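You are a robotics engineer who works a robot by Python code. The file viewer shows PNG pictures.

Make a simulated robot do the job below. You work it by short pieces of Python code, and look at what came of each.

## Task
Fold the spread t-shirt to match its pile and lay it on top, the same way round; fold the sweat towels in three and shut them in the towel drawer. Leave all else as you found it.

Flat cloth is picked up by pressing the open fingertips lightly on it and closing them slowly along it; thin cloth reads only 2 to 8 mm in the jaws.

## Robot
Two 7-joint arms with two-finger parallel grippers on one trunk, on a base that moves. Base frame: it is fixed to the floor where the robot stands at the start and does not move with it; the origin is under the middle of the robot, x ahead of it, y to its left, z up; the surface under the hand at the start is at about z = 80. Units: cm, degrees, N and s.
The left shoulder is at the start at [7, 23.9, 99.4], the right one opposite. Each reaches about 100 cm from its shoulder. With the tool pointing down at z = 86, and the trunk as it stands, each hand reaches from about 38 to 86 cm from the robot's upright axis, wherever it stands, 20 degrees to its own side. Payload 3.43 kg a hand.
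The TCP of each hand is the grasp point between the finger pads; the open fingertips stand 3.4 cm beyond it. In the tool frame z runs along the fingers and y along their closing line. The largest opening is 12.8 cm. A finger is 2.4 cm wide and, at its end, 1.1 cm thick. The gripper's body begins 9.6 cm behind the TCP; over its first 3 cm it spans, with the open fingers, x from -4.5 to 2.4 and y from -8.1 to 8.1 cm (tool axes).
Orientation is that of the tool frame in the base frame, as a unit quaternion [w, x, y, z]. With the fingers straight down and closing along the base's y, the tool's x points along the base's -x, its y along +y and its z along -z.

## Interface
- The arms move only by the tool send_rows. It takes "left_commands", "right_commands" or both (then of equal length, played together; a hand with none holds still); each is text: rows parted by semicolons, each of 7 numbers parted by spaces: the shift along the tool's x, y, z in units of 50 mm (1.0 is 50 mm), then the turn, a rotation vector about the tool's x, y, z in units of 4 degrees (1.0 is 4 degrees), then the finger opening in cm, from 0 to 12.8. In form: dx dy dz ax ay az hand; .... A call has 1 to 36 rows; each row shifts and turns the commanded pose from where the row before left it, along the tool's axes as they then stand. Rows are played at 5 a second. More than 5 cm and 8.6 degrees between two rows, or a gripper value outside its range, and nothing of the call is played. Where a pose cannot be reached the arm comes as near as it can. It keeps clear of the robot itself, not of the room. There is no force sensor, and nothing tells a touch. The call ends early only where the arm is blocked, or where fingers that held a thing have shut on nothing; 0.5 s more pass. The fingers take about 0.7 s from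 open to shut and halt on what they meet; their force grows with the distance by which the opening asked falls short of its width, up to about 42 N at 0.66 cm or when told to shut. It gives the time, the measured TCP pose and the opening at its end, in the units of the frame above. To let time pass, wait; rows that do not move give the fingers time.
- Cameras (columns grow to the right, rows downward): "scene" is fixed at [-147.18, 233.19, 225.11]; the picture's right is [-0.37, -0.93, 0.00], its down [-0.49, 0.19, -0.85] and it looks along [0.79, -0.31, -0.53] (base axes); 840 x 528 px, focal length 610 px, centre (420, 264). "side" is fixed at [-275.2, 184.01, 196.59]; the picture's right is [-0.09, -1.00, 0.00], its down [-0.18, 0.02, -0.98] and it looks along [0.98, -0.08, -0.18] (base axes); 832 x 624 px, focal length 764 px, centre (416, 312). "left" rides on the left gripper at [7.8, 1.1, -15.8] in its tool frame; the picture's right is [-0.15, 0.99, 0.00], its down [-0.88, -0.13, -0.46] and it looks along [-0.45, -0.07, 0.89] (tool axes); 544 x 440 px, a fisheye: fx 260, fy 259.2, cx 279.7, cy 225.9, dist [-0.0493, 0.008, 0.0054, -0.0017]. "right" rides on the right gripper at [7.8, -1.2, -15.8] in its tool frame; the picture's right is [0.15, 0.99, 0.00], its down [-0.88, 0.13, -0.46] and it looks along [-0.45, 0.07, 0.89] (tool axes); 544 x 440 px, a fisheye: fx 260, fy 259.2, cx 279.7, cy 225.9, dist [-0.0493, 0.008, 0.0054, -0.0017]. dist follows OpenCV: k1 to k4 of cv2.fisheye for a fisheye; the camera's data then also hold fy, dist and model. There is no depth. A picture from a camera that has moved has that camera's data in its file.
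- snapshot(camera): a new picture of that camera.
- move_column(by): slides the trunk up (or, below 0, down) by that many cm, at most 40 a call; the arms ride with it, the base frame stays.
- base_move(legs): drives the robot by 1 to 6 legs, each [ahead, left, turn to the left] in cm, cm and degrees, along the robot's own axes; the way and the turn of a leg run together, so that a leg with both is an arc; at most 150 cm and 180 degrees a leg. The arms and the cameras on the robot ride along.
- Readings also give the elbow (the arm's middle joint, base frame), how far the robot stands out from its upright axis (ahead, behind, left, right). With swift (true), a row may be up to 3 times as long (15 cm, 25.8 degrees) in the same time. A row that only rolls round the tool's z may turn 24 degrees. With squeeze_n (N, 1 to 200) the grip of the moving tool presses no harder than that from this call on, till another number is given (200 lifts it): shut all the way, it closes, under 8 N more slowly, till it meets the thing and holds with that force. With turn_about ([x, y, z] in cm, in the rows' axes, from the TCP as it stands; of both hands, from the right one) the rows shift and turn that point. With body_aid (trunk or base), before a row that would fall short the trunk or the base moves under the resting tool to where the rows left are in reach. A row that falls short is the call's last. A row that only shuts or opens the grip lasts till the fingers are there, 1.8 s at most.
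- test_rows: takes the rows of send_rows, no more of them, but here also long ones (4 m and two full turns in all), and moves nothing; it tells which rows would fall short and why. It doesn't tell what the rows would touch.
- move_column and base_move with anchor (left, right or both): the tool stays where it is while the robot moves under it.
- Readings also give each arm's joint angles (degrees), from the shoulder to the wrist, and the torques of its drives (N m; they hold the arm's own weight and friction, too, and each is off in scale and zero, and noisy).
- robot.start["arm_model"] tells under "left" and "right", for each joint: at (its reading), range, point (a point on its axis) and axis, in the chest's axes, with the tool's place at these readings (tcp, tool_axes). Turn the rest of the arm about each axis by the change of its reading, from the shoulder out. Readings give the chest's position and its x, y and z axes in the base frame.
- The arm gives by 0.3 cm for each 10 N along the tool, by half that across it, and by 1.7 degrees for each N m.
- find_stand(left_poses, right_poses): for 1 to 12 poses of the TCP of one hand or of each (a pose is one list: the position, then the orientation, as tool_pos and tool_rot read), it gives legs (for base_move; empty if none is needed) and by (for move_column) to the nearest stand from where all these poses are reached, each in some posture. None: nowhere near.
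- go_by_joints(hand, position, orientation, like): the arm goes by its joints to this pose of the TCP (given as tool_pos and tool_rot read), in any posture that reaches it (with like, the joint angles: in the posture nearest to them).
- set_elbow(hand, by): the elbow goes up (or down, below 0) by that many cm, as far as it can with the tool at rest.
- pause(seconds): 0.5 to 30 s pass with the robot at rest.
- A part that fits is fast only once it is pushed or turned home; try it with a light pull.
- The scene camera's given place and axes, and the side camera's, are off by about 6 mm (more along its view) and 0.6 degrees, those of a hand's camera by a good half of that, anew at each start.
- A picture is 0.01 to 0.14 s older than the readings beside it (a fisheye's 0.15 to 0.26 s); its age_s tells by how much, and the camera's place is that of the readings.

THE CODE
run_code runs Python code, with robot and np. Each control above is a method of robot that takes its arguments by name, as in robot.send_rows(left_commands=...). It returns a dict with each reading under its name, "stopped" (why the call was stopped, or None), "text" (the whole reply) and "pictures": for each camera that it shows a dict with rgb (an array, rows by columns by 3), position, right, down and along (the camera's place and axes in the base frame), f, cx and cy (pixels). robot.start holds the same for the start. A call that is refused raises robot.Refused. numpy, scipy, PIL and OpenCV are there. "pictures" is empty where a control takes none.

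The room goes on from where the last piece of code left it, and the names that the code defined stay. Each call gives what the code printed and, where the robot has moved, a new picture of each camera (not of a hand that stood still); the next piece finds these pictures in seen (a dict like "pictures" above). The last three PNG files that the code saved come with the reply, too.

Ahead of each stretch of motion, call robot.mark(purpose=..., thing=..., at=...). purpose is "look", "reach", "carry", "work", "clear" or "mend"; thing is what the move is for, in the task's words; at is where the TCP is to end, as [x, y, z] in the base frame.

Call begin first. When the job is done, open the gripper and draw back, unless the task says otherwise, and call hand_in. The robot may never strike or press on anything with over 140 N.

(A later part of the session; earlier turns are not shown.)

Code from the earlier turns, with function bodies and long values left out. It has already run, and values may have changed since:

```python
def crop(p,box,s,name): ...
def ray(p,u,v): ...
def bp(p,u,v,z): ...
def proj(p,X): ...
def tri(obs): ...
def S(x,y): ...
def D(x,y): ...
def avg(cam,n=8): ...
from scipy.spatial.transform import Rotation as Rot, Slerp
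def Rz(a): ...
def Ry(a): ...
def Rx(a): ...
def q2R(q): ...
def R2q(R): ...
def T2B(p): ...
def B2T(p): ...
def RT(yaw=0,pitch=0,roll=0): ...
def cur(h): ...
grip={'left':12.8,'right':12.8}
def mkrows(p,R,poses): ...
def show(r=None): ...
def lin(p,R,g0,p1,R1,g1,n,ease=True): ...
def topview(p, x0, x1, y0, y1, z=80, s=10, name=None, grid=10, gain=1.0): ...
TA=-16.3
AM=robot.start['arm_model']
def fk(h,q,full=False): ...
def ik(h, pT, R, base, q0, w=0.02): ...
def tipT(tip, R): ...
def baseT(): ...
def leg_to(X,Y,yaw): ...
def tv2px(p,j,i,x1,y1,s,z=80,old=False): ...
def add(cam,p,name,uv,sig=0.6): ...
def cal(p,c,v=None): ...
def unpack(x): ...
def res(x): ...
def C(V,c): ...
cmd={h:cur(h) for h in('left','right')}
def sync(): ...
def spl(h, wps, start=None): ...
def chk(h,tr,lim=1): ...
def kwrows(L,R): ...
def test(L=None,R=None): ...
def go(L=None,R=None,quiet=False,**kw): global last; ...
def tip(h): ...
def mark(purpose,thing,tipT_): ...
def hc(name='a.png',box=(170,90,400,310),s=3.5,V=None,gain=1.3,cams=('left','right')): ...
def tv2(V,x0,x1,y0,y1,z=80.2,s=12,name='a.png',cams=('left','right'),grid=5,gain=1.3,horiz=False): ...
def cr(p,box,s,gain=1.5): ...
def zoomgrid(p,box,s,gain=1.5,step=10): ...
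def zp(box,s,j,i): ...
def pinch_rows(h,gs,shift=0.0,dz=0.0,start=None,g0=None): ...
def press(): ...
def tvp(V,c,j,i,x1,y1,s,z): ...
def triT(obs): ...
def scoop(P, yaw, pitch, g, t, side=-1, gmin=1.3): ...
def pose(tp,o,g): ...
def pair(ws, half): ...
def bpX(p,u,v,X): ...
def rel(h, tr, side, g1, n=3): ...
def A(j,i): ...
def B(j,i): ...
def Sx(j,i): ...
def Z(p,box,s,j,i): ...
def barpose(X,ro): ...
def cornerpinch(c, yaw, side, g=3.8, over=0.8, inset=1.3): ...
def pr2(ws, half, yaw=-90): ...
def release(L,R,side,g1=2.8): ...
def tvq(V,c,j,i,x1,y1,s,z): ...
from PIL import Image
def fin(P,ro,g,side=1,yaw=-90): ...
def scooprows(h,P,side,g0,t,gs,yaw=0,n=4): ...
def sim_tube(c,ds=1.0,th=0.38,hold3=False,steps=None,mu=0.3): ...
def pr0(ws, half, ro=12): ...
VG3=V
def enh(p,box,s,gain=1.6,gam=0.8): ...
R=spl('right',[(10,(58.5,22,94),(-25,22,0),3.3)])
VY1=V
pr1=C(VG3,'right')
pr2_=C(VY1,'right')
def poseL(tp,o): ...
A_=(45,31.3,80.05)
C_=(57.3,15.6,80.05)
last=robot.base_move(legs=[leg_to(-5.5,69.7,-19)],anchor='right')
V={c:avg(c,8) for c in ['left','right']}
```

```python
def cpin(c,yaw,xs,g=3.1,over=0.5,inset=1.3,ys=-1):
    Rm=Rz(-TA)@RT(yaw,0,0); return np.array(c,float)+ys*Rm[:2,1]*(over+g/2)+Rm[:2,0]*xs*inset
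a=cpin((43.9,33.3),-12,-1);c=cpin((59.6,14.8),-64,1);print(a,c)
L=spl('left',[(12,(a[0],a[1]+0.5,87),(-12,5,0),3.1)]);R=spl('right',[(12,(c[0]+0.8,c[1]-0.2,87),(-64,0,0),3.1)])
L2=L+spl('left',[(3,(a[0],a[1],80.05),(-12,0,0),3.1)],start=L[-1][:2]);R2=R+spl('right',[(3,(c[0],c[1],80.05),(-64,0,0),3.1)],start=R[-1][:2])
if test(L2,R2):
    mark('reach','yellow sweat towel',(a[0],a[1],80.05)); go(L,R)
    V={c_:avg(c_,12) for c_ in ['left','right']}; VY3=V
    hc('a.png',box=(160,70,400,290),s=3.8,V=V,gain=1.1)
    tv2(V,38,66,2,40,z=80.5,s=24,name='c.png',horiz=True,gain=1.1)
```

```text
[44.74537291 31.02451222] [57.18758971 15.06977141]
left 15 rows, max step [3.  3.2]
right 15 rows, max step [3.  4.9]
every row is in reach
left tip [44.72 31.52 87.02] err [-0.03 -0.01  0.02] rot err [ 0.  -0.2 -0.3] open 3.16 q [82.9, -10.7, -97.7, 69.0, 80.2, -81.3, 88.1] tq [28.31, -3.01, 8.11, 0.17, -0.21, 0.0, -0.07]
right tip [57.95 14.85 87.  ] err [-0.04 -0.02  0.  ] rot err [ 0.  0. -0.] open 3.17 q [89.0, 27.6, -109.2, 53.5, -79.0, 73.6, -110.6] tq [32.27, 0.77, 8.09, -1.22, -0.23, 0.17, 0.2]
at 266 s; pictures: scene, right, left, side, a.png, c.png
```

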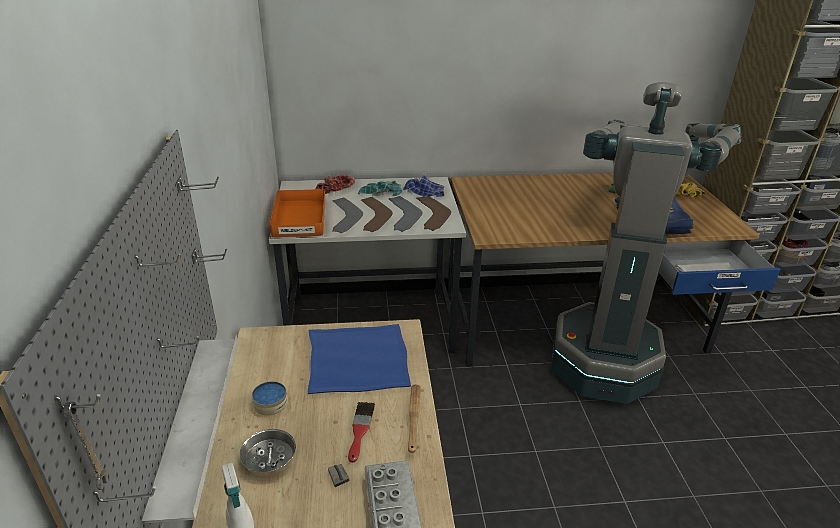

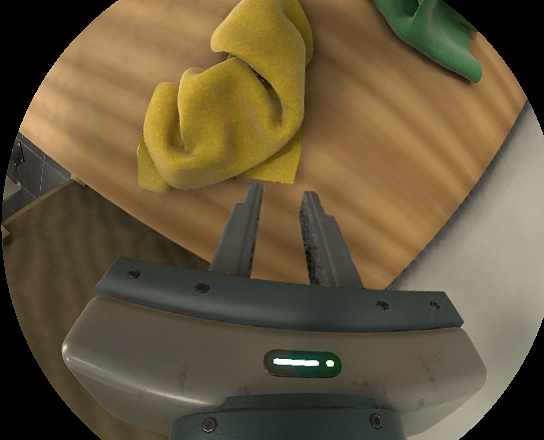

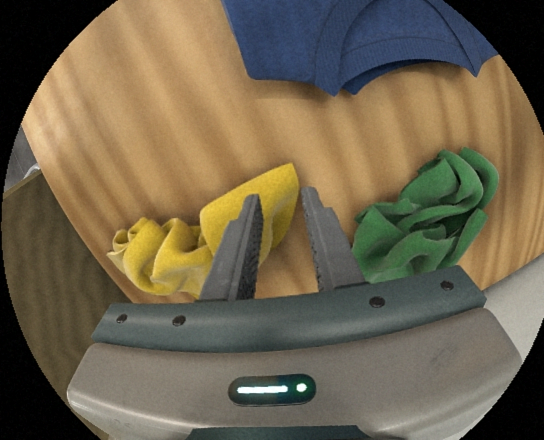

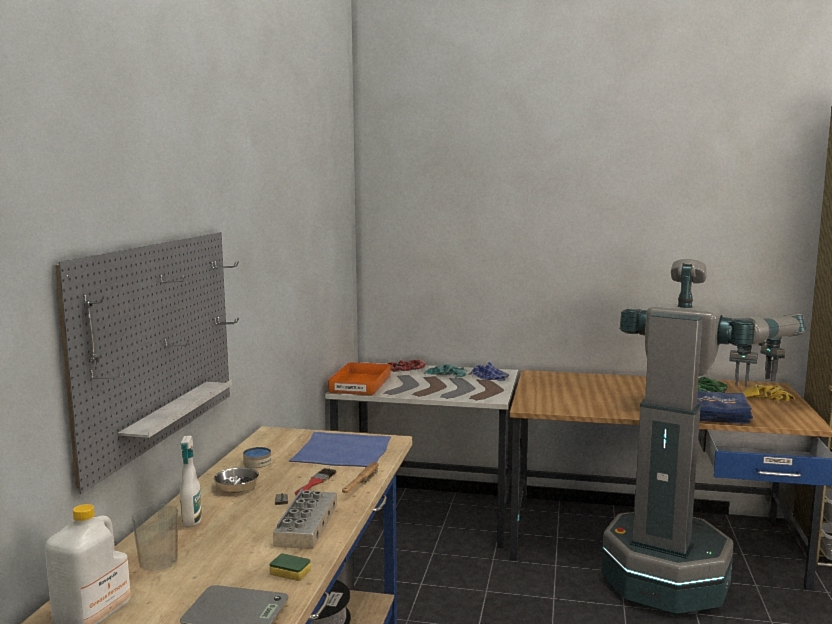

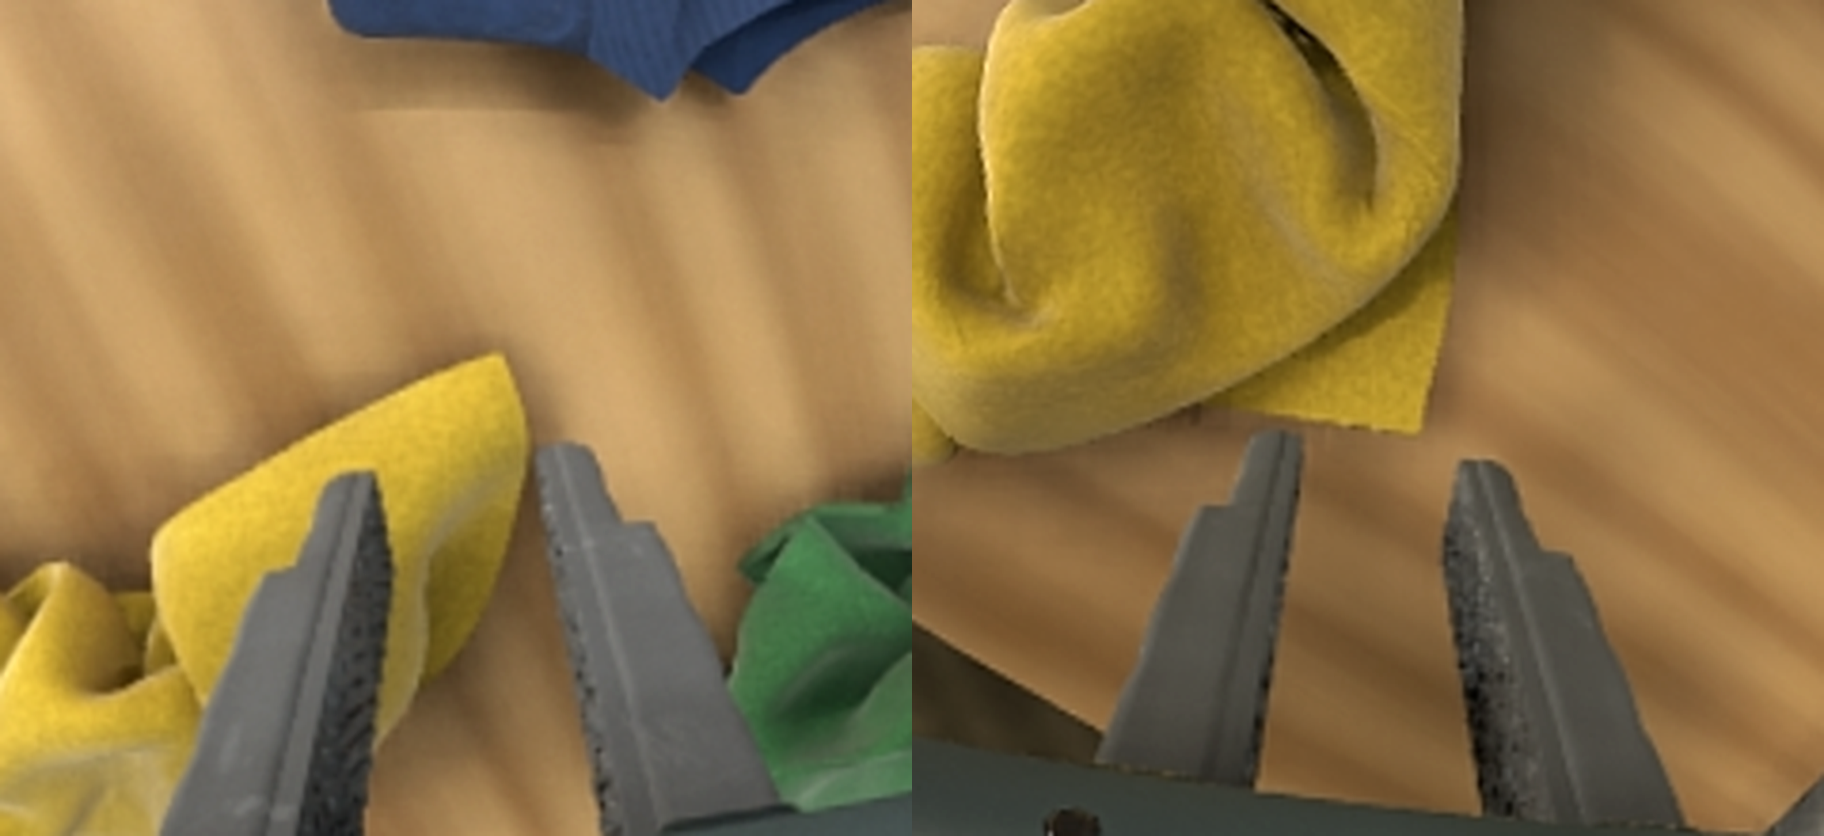

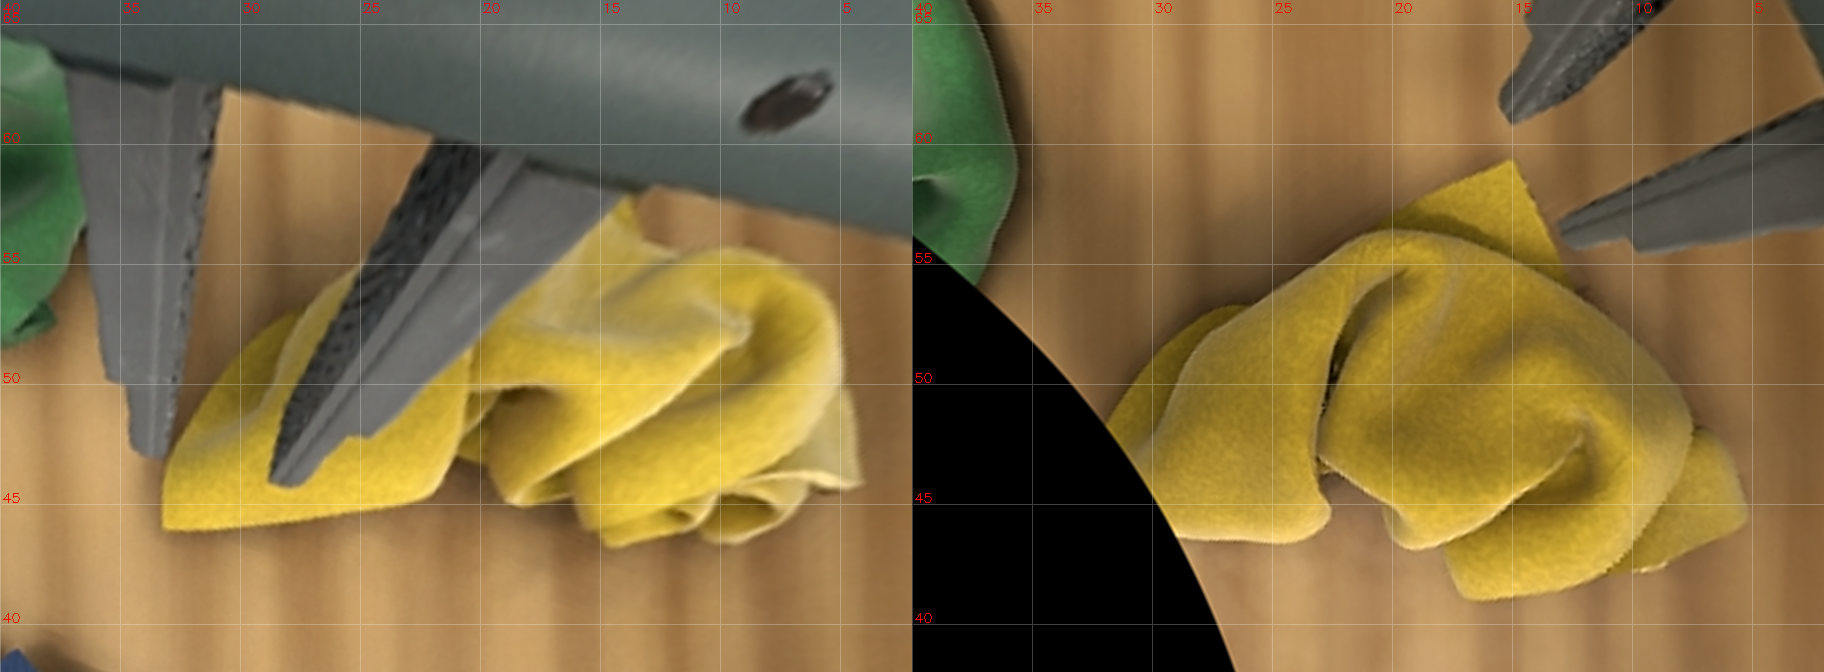

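```python
a=cpin((43.9,33.2),-5,-1);c=cpin((59.3,15.1),-67,1,g=3.0,inset=1.25);print(a,c)
yv=(Rz(-TA)@RT(-67,0,0))[:2,1]
L=spl('left',[(5,(a[0],a[1],82.3),(-5,0,0),3.1),(3,(a[0],a[1],80.9),(-5,0,0),3.1),(3,(a[0],a[1],80.05),(-5,0,0),3.1)])
R=spl('right',[(5,(*(c+1.7*yv),81.3),(-67,0,0),3.0),(3,(*c,80.95),(-67,0,0),3.0),(3,(*c,80.05),(-67,0,0),3.0)])
if test(L,R):
    mark('reach','yellow sweat towel',(c[0],c[1],80.05)); go(L,R); print(press())
    V={c_:avg(c_,6) for c_ in ['left','right']}
    hc('a.png',box=(190,110,370,290),s=5,V=V,gain=1.1)
```

```text
[45.01638383 31.0444984 ] [56.97057638 15.46916881]
left 11 rows, max step [1.2 2.3]
right 11 rows, max step [1.5 0.8]
every row is in reach
left tip [44.98 31.   80.43] err [-0.03 -0.04  0.38] rot err [ 0.   0.1 -0. ] open 3.16 q [76.7, -13.6, -98.9, 56.5, 82.1, -78.0, 86.1] tq [24.55, -4.25, 5.1, 0.7, -0.08, 0.07, -0.17]
right tip [56.96 15.49 80.51] err [-0.01  0.01  0.46] rot err [ 0.2  0.  -0.1] open 3.17 q [83.6, 26.8, -109.4, 52.0, -80.4, 68.9, -107.7] tq [26.33, 1.47, 6.55, -1.19, -0.18, 0.14, 0.09]
[np.float64(0.38), np.float64(0.46)]
at 268 s; pictures: scene, right, left, side, a.png
```

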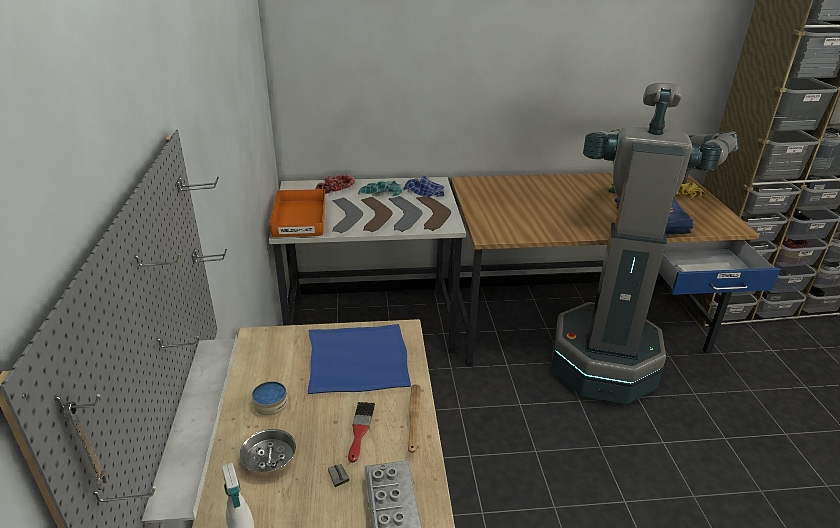

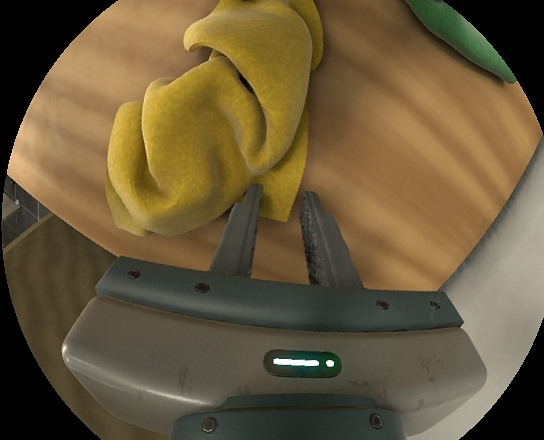

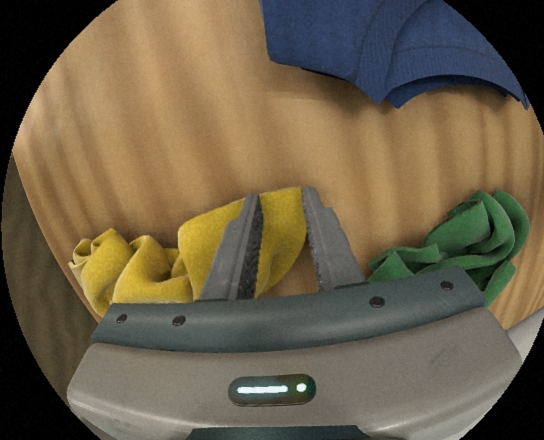

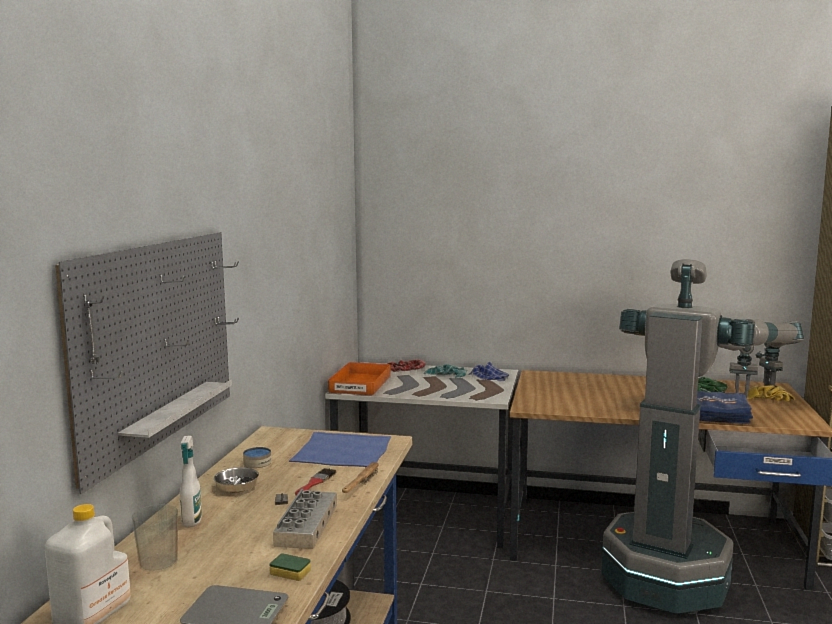

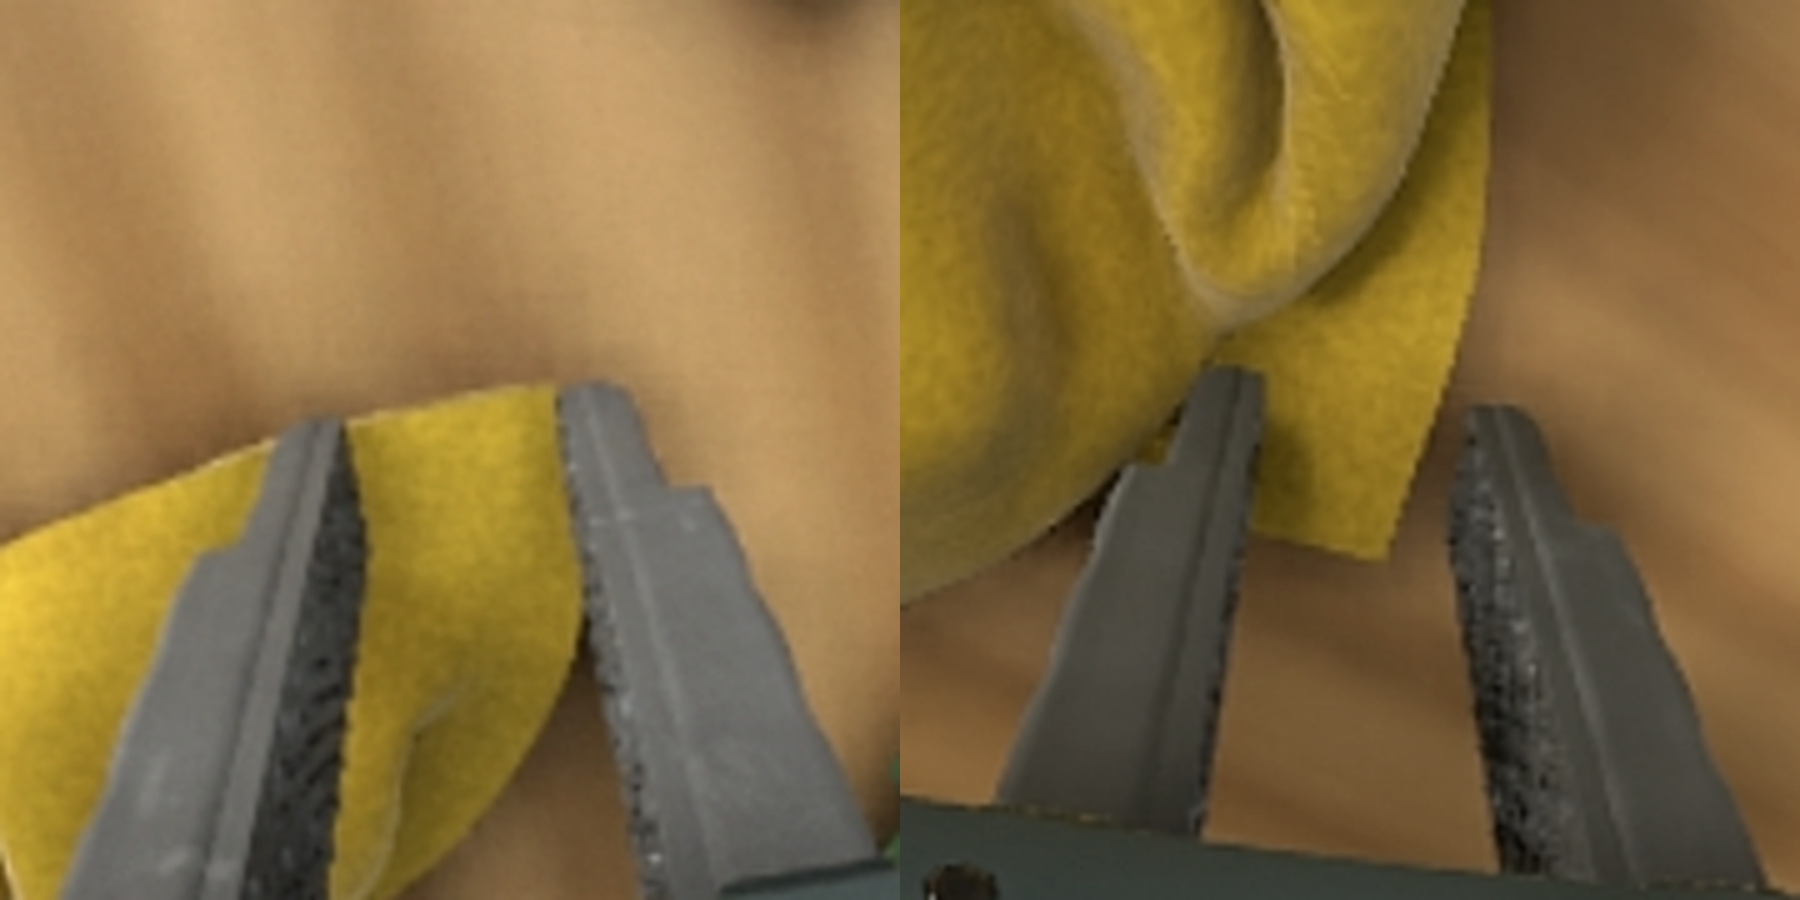

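```python
def innerP(h,side=-1):
    p,Rm=cmd[h]; return B2T(p+3.4*Rm[:,2]+side*Rm[:,1]*grip[h]/2)
gs=[2.6,2.1,1.6,1.1,0,0]
L=scooprows('left',innerP('left')+[0,0,0.05],-1,3.1,0.33,gs,yaw=-5,n=1);R=scooprows('right',innerP('right')+[0,0,0.1],-1,3.0,0.36,gs,yaw=-67,n=1)
if test(L,R):
    go(L,R); print(press())
    V={c_:avg(c_,6) for c_ in ['left','right']}
    hc('a.png',box=(190,110,370,290),s=5,V=V,gain=1.1)
```

```text
left 8 rows, max step [0.3 4.5]
right 8 rows, max step [0.3 5. ]
every row is in reach
left tip [45.05 30.26 80.41] err [0.12 0.13 0.4 ] rot err [0.  0.2 0.2] open 0.44 q [75.7, -8.8, -97.1, 63.9, 79.3, -71.6, 88.9] tq [23.96, -3.69, 5.98, 1.32, -0.2, 0.57, -0.12]
right tip [56.34 15.23 80.47] err [0.14 0.1  0.42] rot err [-0.1 -0.3 -0. ] open 0.44 q [82.9, 20.6, -111.2, 42.0, -79.9, 76.8, -110.9] tq [27.57, 2.02, 4.9, -1.81, -0.4, 0.65, 0.22]
[np.float64(0.4), np.float64(0.42)]
at 270 s; pictures: scene, right, left, side, a.png
```

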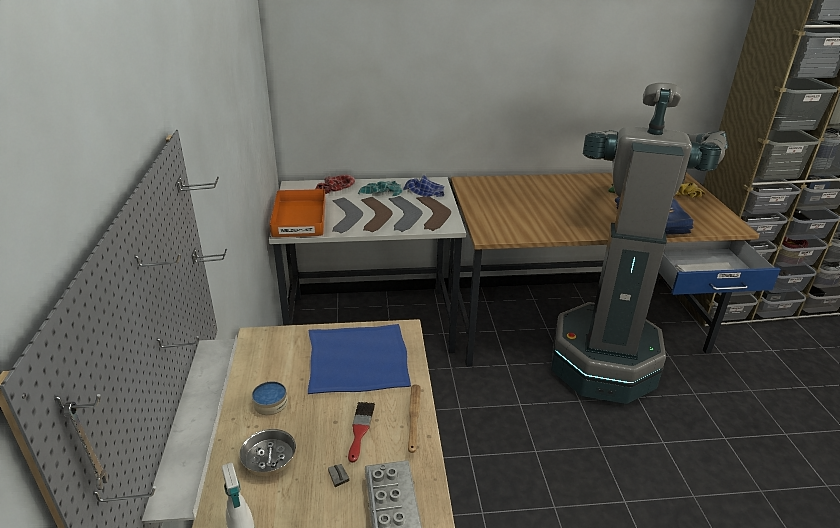

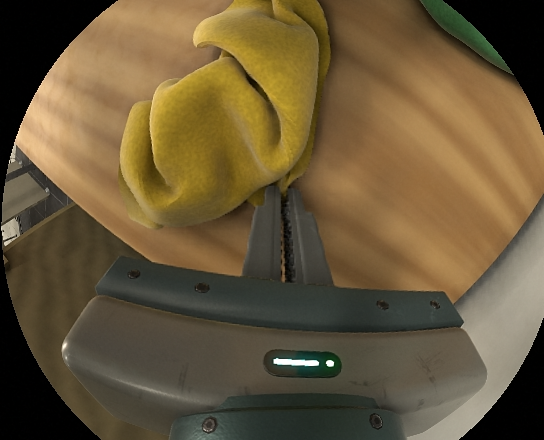

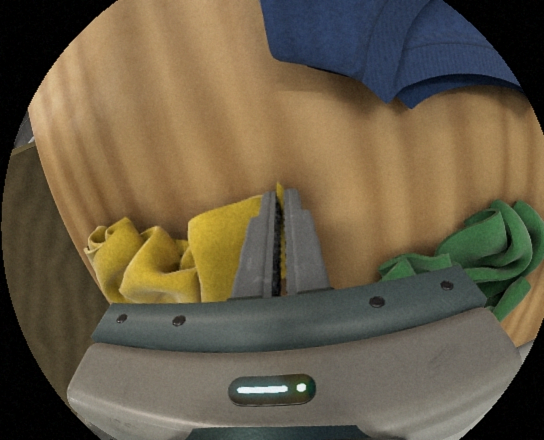

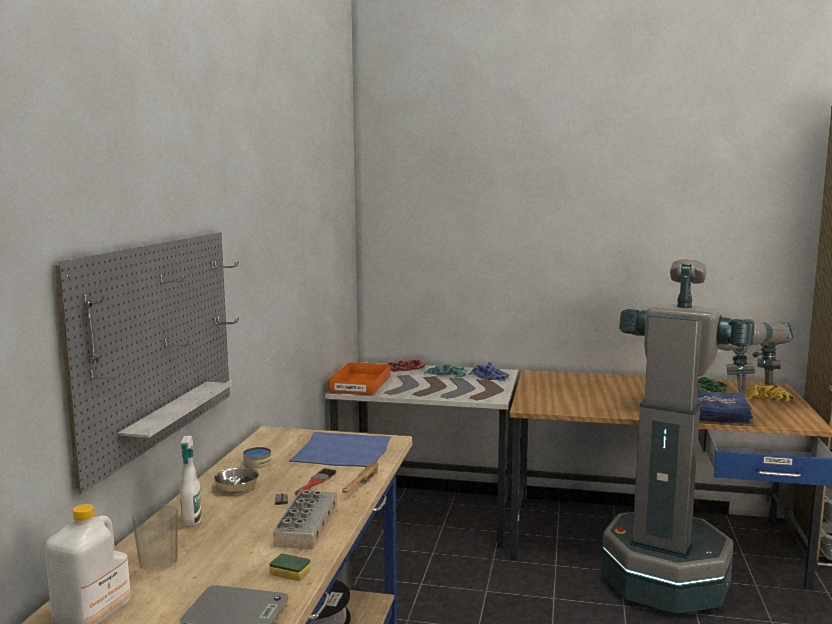

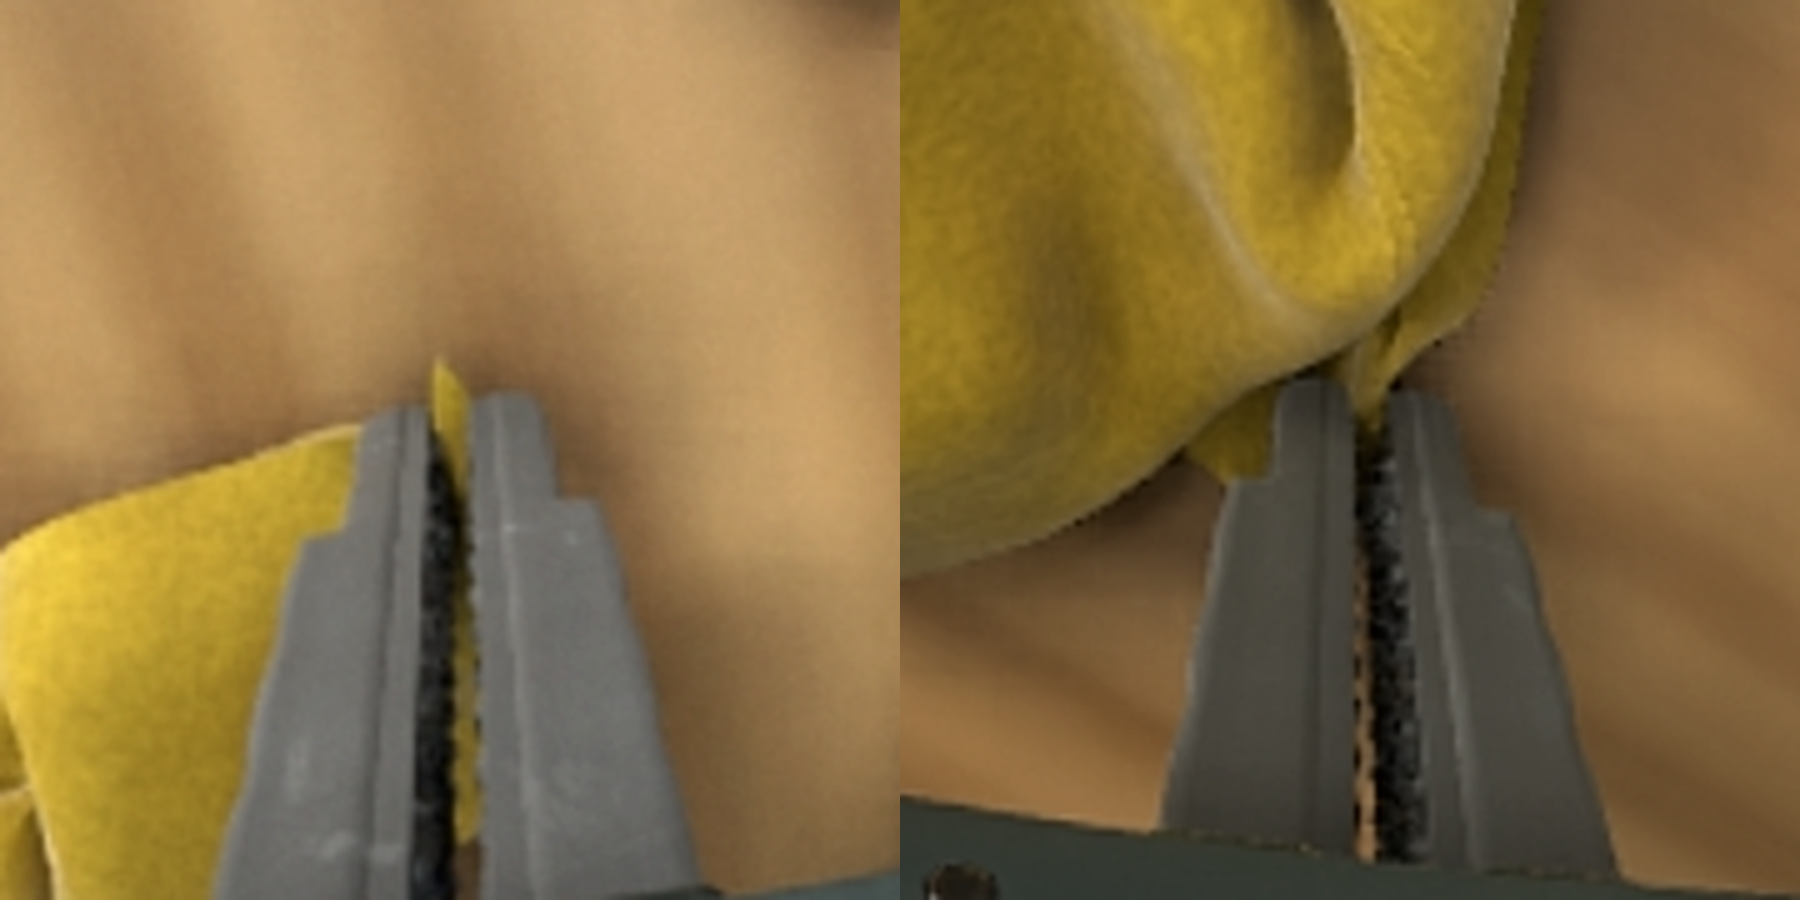

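```python
def prl(ws):
    # both hands on one edge; ws: (rows,(Xc,Yc,z),line yaw,half,roll,opening[,left yaw])
    L=[];R=[]
    for w in ws:
        n,c,yaw,half,ro,g=w[:6]; x=(Rz(-TA)@RT(yaw,0,0))[:,0]
        L.append((n,np.array(c)+half*x,(w[6] if len(w)>6 else yaw,0,ro),g)); R.append((n,np.array(c)-half*x,(yaw,0,ro),g))
    return spl('left',L),spl('right',R)
L,R=prl([(7,(50,23,92),-60,10,2,0,-38),(8,(49,24.5,112),-76,10.8,14,0,-72),(9,(48,32,133.5),-100,11.0,20,0)])
if test(L,R):
    mark('carry','yellow sweat towel',(46,21,133.5)); go(L,R)
    V={c_:avg(c_,6) for c_ in ['left','right','scene','side']}; VY4=V
    hc('a.png',box=(100,0,460,330),s=2.5,V=V,gain=1.1)
    Image.fromarray(np.hstack([cr(V['scene'],(610,50,760,220),5,1.3),cr(V['side'],(670,240,820,410),5,1.3)])).save('b.png')
```

```text
left 24 rows, max step [3.1 6. ]
right 24 rows, max step [3.2 3.3]
every row is in reach
left tip [ 49.78  42.94 133.57] err [-0.14  0.12  0.07] rot err [-0.2 -0.2 -0.1] open 0.4 q [124.5, 3.3, -84.7, 76.8, 101.8, -101.9, -6.3] tq [25.3, 3.07, 7.46, -4.08, -0.52, 0.05, -0.18]
right tip [ 45.97  21.29 133.53] err [-0.12  0.13  0.03] rot err [-0.1  0.   0.1] open 0.37 q [132.6, 43.9, -101.0, 90.2, -71.7, 92.7, -53.3] tq [21.35, -7.1, 9.88, -3.25, -0.39, -0.09, 0.21]
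at 277 s; pictures: scene, right, left, side, a.png, b.png
```

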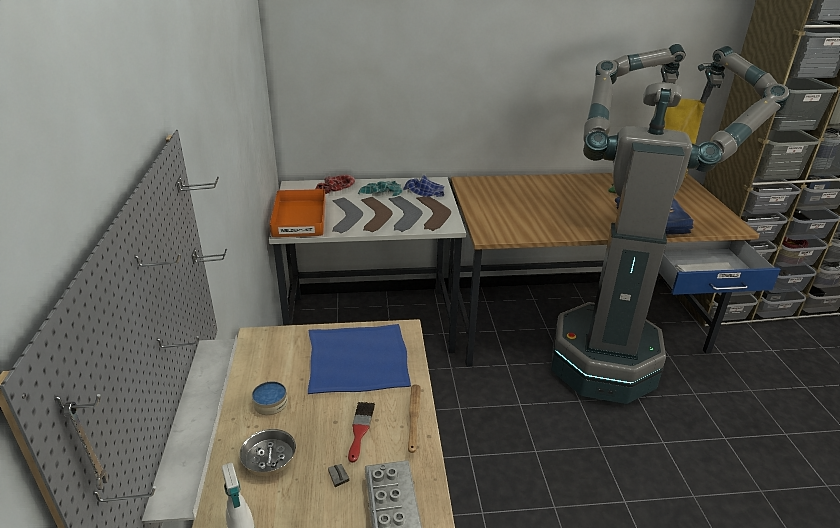

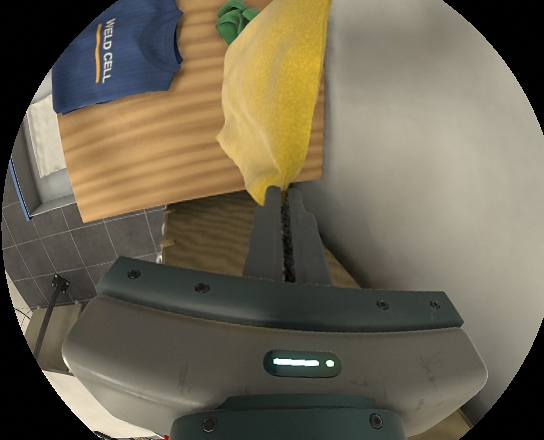

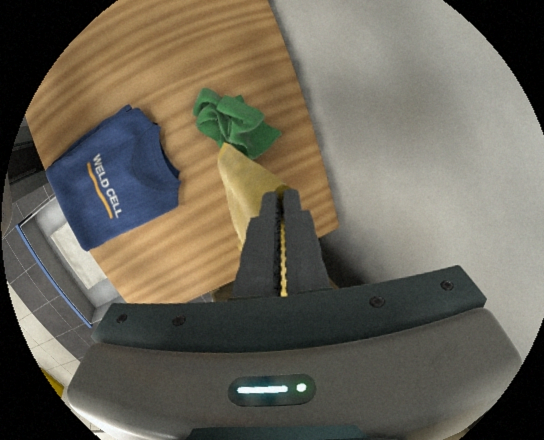

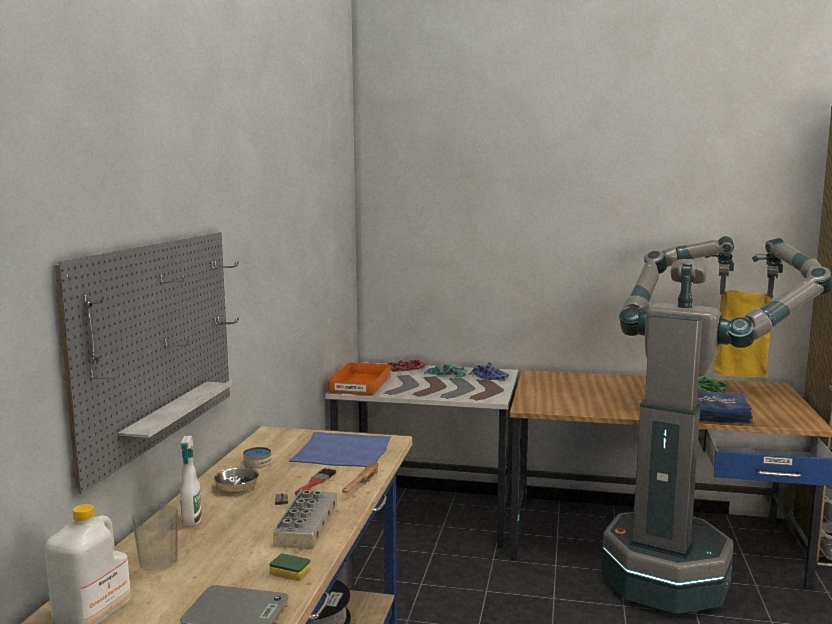

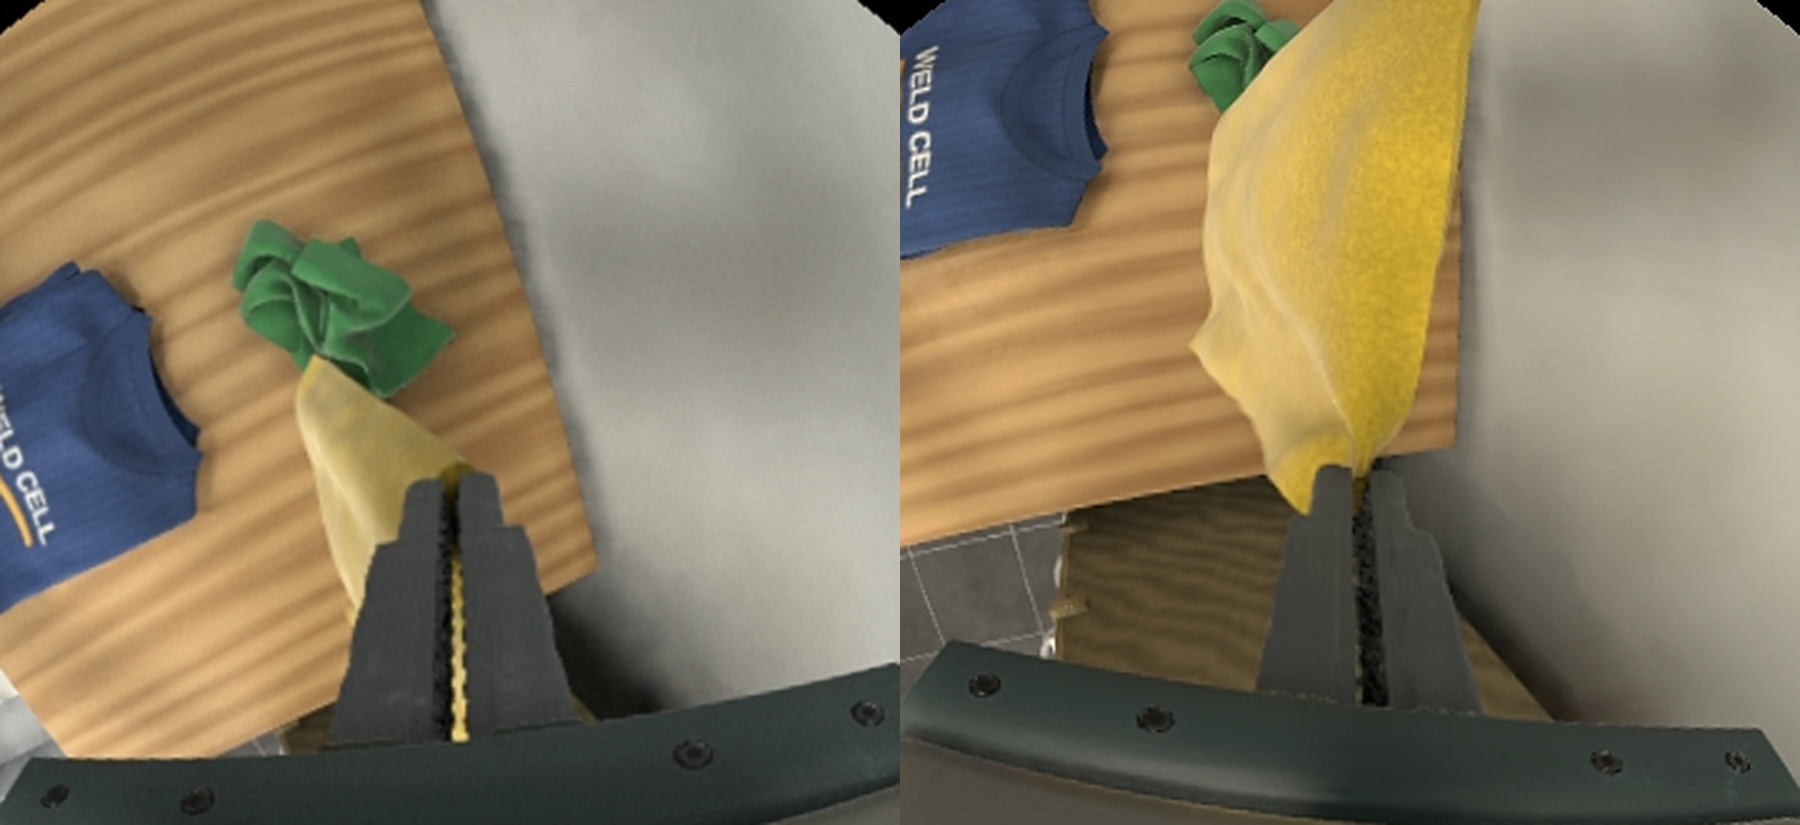

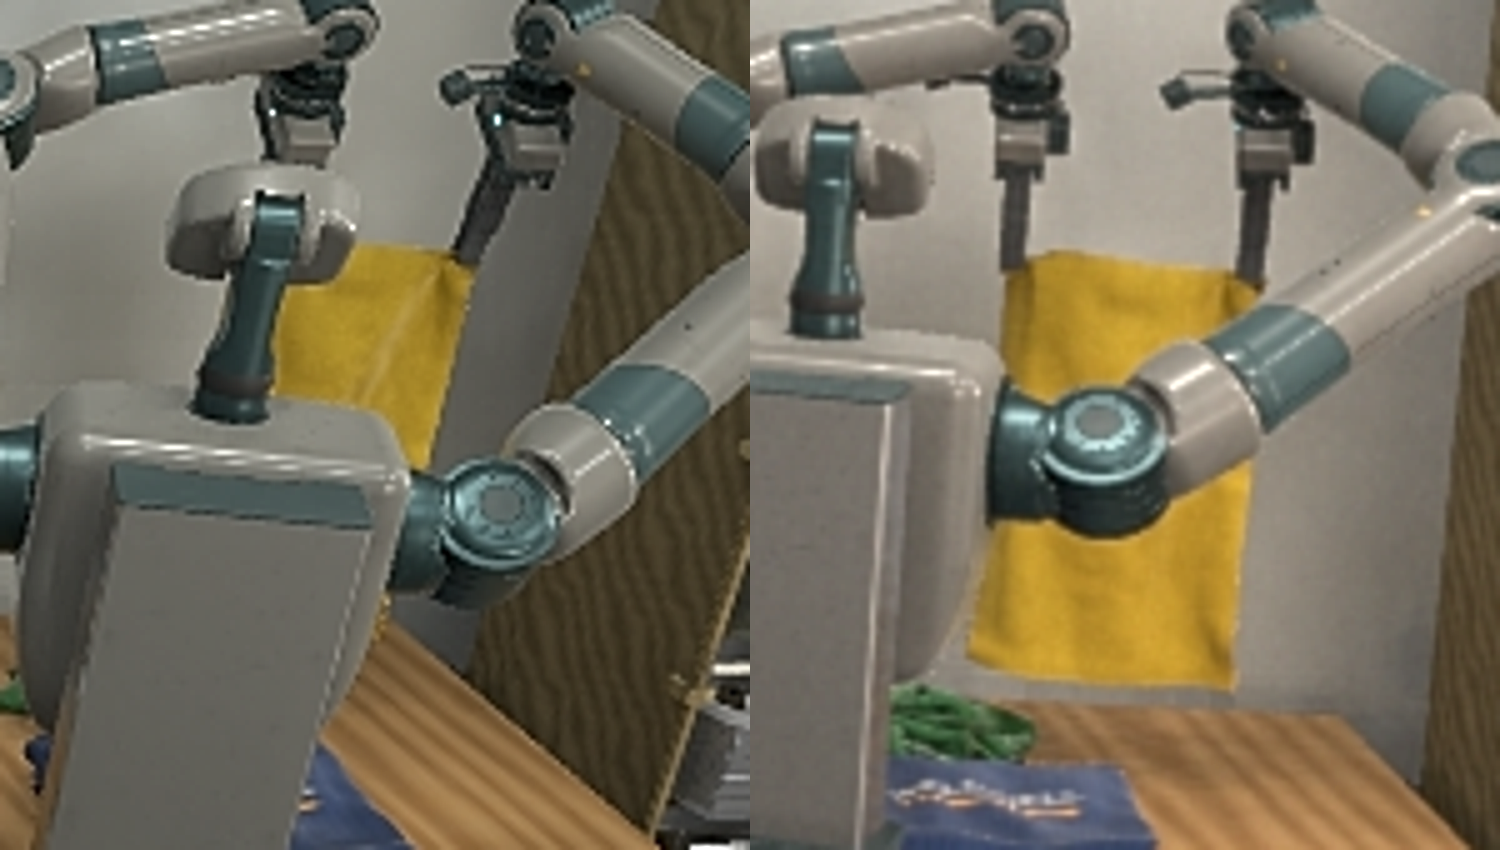

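```python
ps=C(VY4,'side')
print(bpX(ps,714,372,51),bpX(ps,767,377.5,47))
mark('carry','yellow sweat towel',(20,78.5,92))
last=robot.base_move(legs=[leg_to(-24.5,90,0)]); sync(); show()
V={c_:avg(c_,6) for c_ in ['left','right','scene','side']}; VY5=V
hc('a.png',box=(100,0,460,330),s=2.5,V=V,gain=1.1)
```

```text
[51.  43.7 91.5] [47.  18.8 91. ]
left T [ 35.64  82.98 136.72] ypr [-81.2   0.1  20. ] open 0.4 q [124.4, 3.2, -84.6, 76.6, 101.9, -102.0, -6.5] elbT [ 18. 113. 149.]
right T [ 39.    61.27 136.7 ] ypr [-81.1   0.1  20. ] open 0.36 q [132.6, 44.0, -101.0, 90.2, -71.7, 92.7, -53.2] elbT [  7.  39. 147.]
t 280.0 stopped None baseT [-24.4  90.6] -0.5 chest z 124.92
at 282 s; pictures: scene, right, left, side, a.png
```

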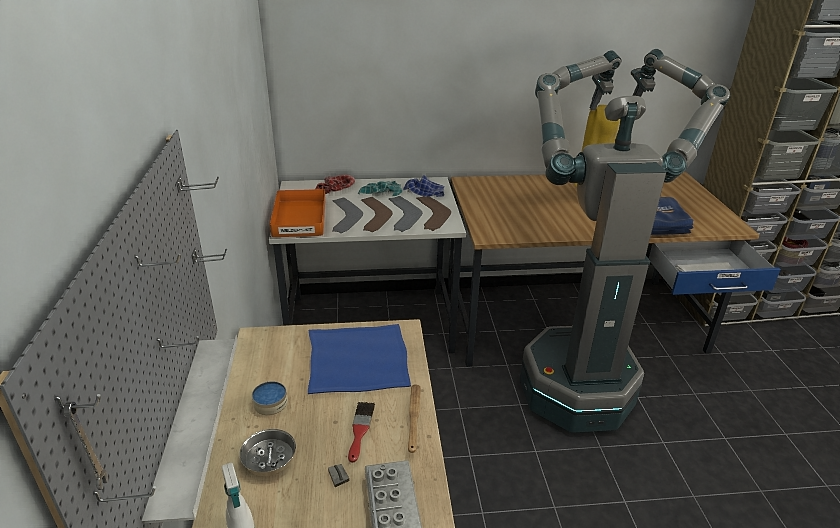

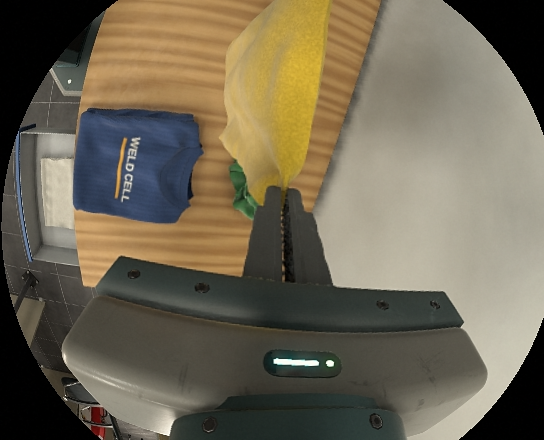

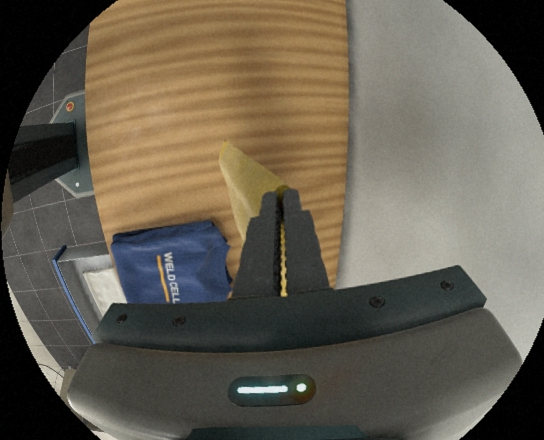

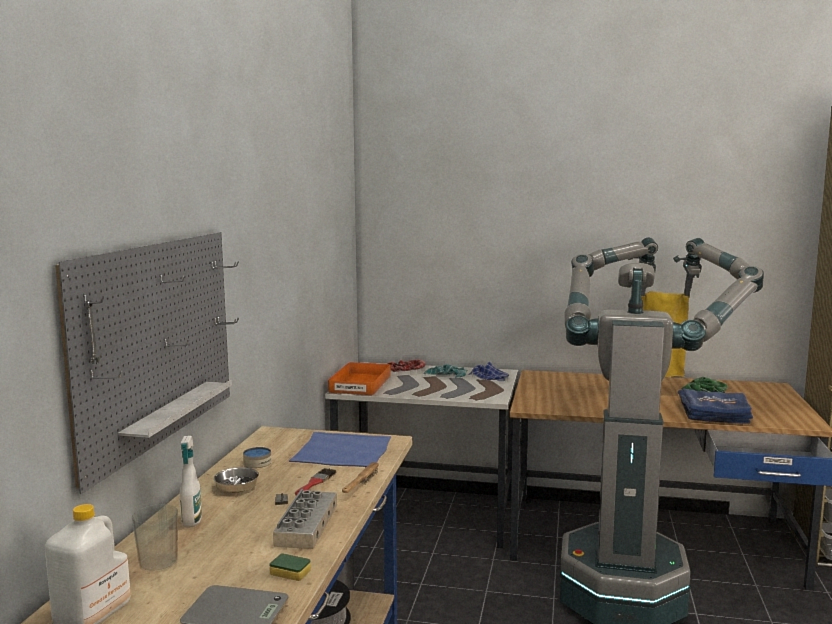

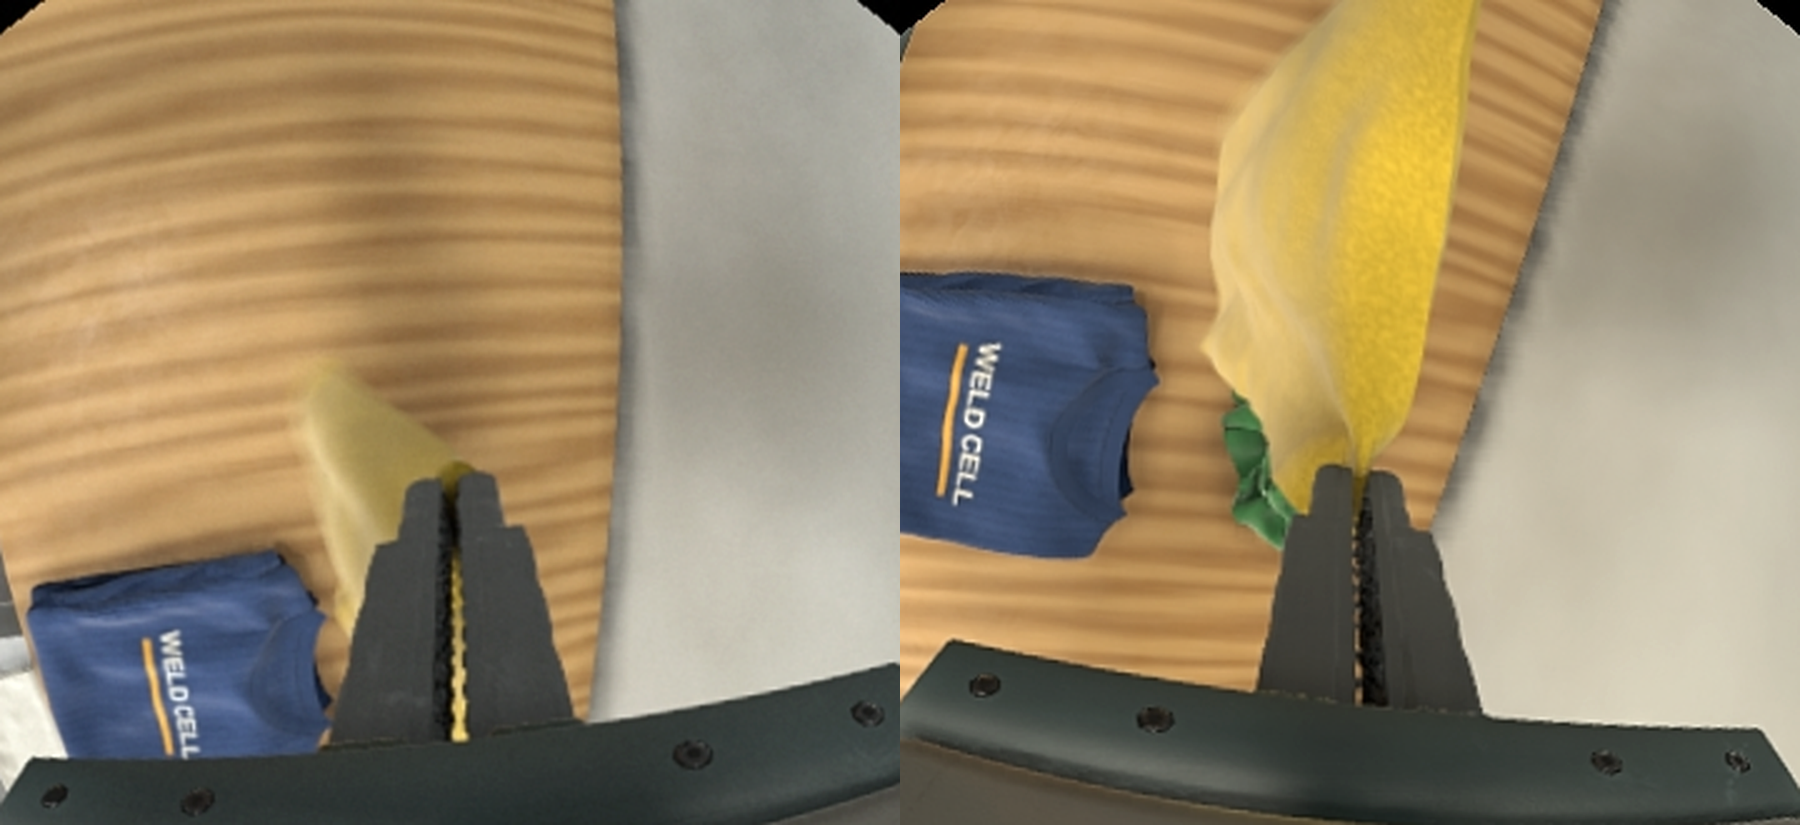

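```python
YC=90.5
L,R=pr2([(11,(51.3,YC,124.4),20,0),(4,(47.5,YC,120),18,0),(15,(20,YC,92.5),0,0)],11.65)
if test(L,R):
    mark('work','yellow sweat towel',(20,YC-11.65,92.5)); go(L,R)
    V={c_:avg(c_,6) for c_ in ['left','right','scene','side']}; VY6=V
    tv2(V,14,62,70,112,z=80.4,s=18,name='c.png',horiz=True,gain=1.0)
    Image.fromarray(cr(V['scene'],(500,150,640,250),8,1.3)).save('b.png')
```

```text
left 30 rows, max step [3.1 1.5]
right 30 rows, max step [3.1 1.5]
every row is in reach
left tip [ 20.05 102.26  92.49] err [ 0.03  0.13 -0.01] rot err [-0.5 -0.3 -0.1] open 0.38 q [90.5, 34.8, -100.1, 131.0, 83.2, -82.0, 6.9] tq [23.24, 0.31, 6.83, 0.94, -0.04, -0.9, -0.14]
right tip [20.   79.07 92.57] err [-0.02  0.22  0.07] rot err [-0.  -0.3  0.3] open 0.35 q [104.4, 29.0, -116.7, 130.1, -93.3, 67.0, 8.2] tq [22.69, 1.28, 7.89, -0.16, 0.05, 1.04, 0.14]
at 291 s; pictures: scene, right, left, side, c.png, b.png
```

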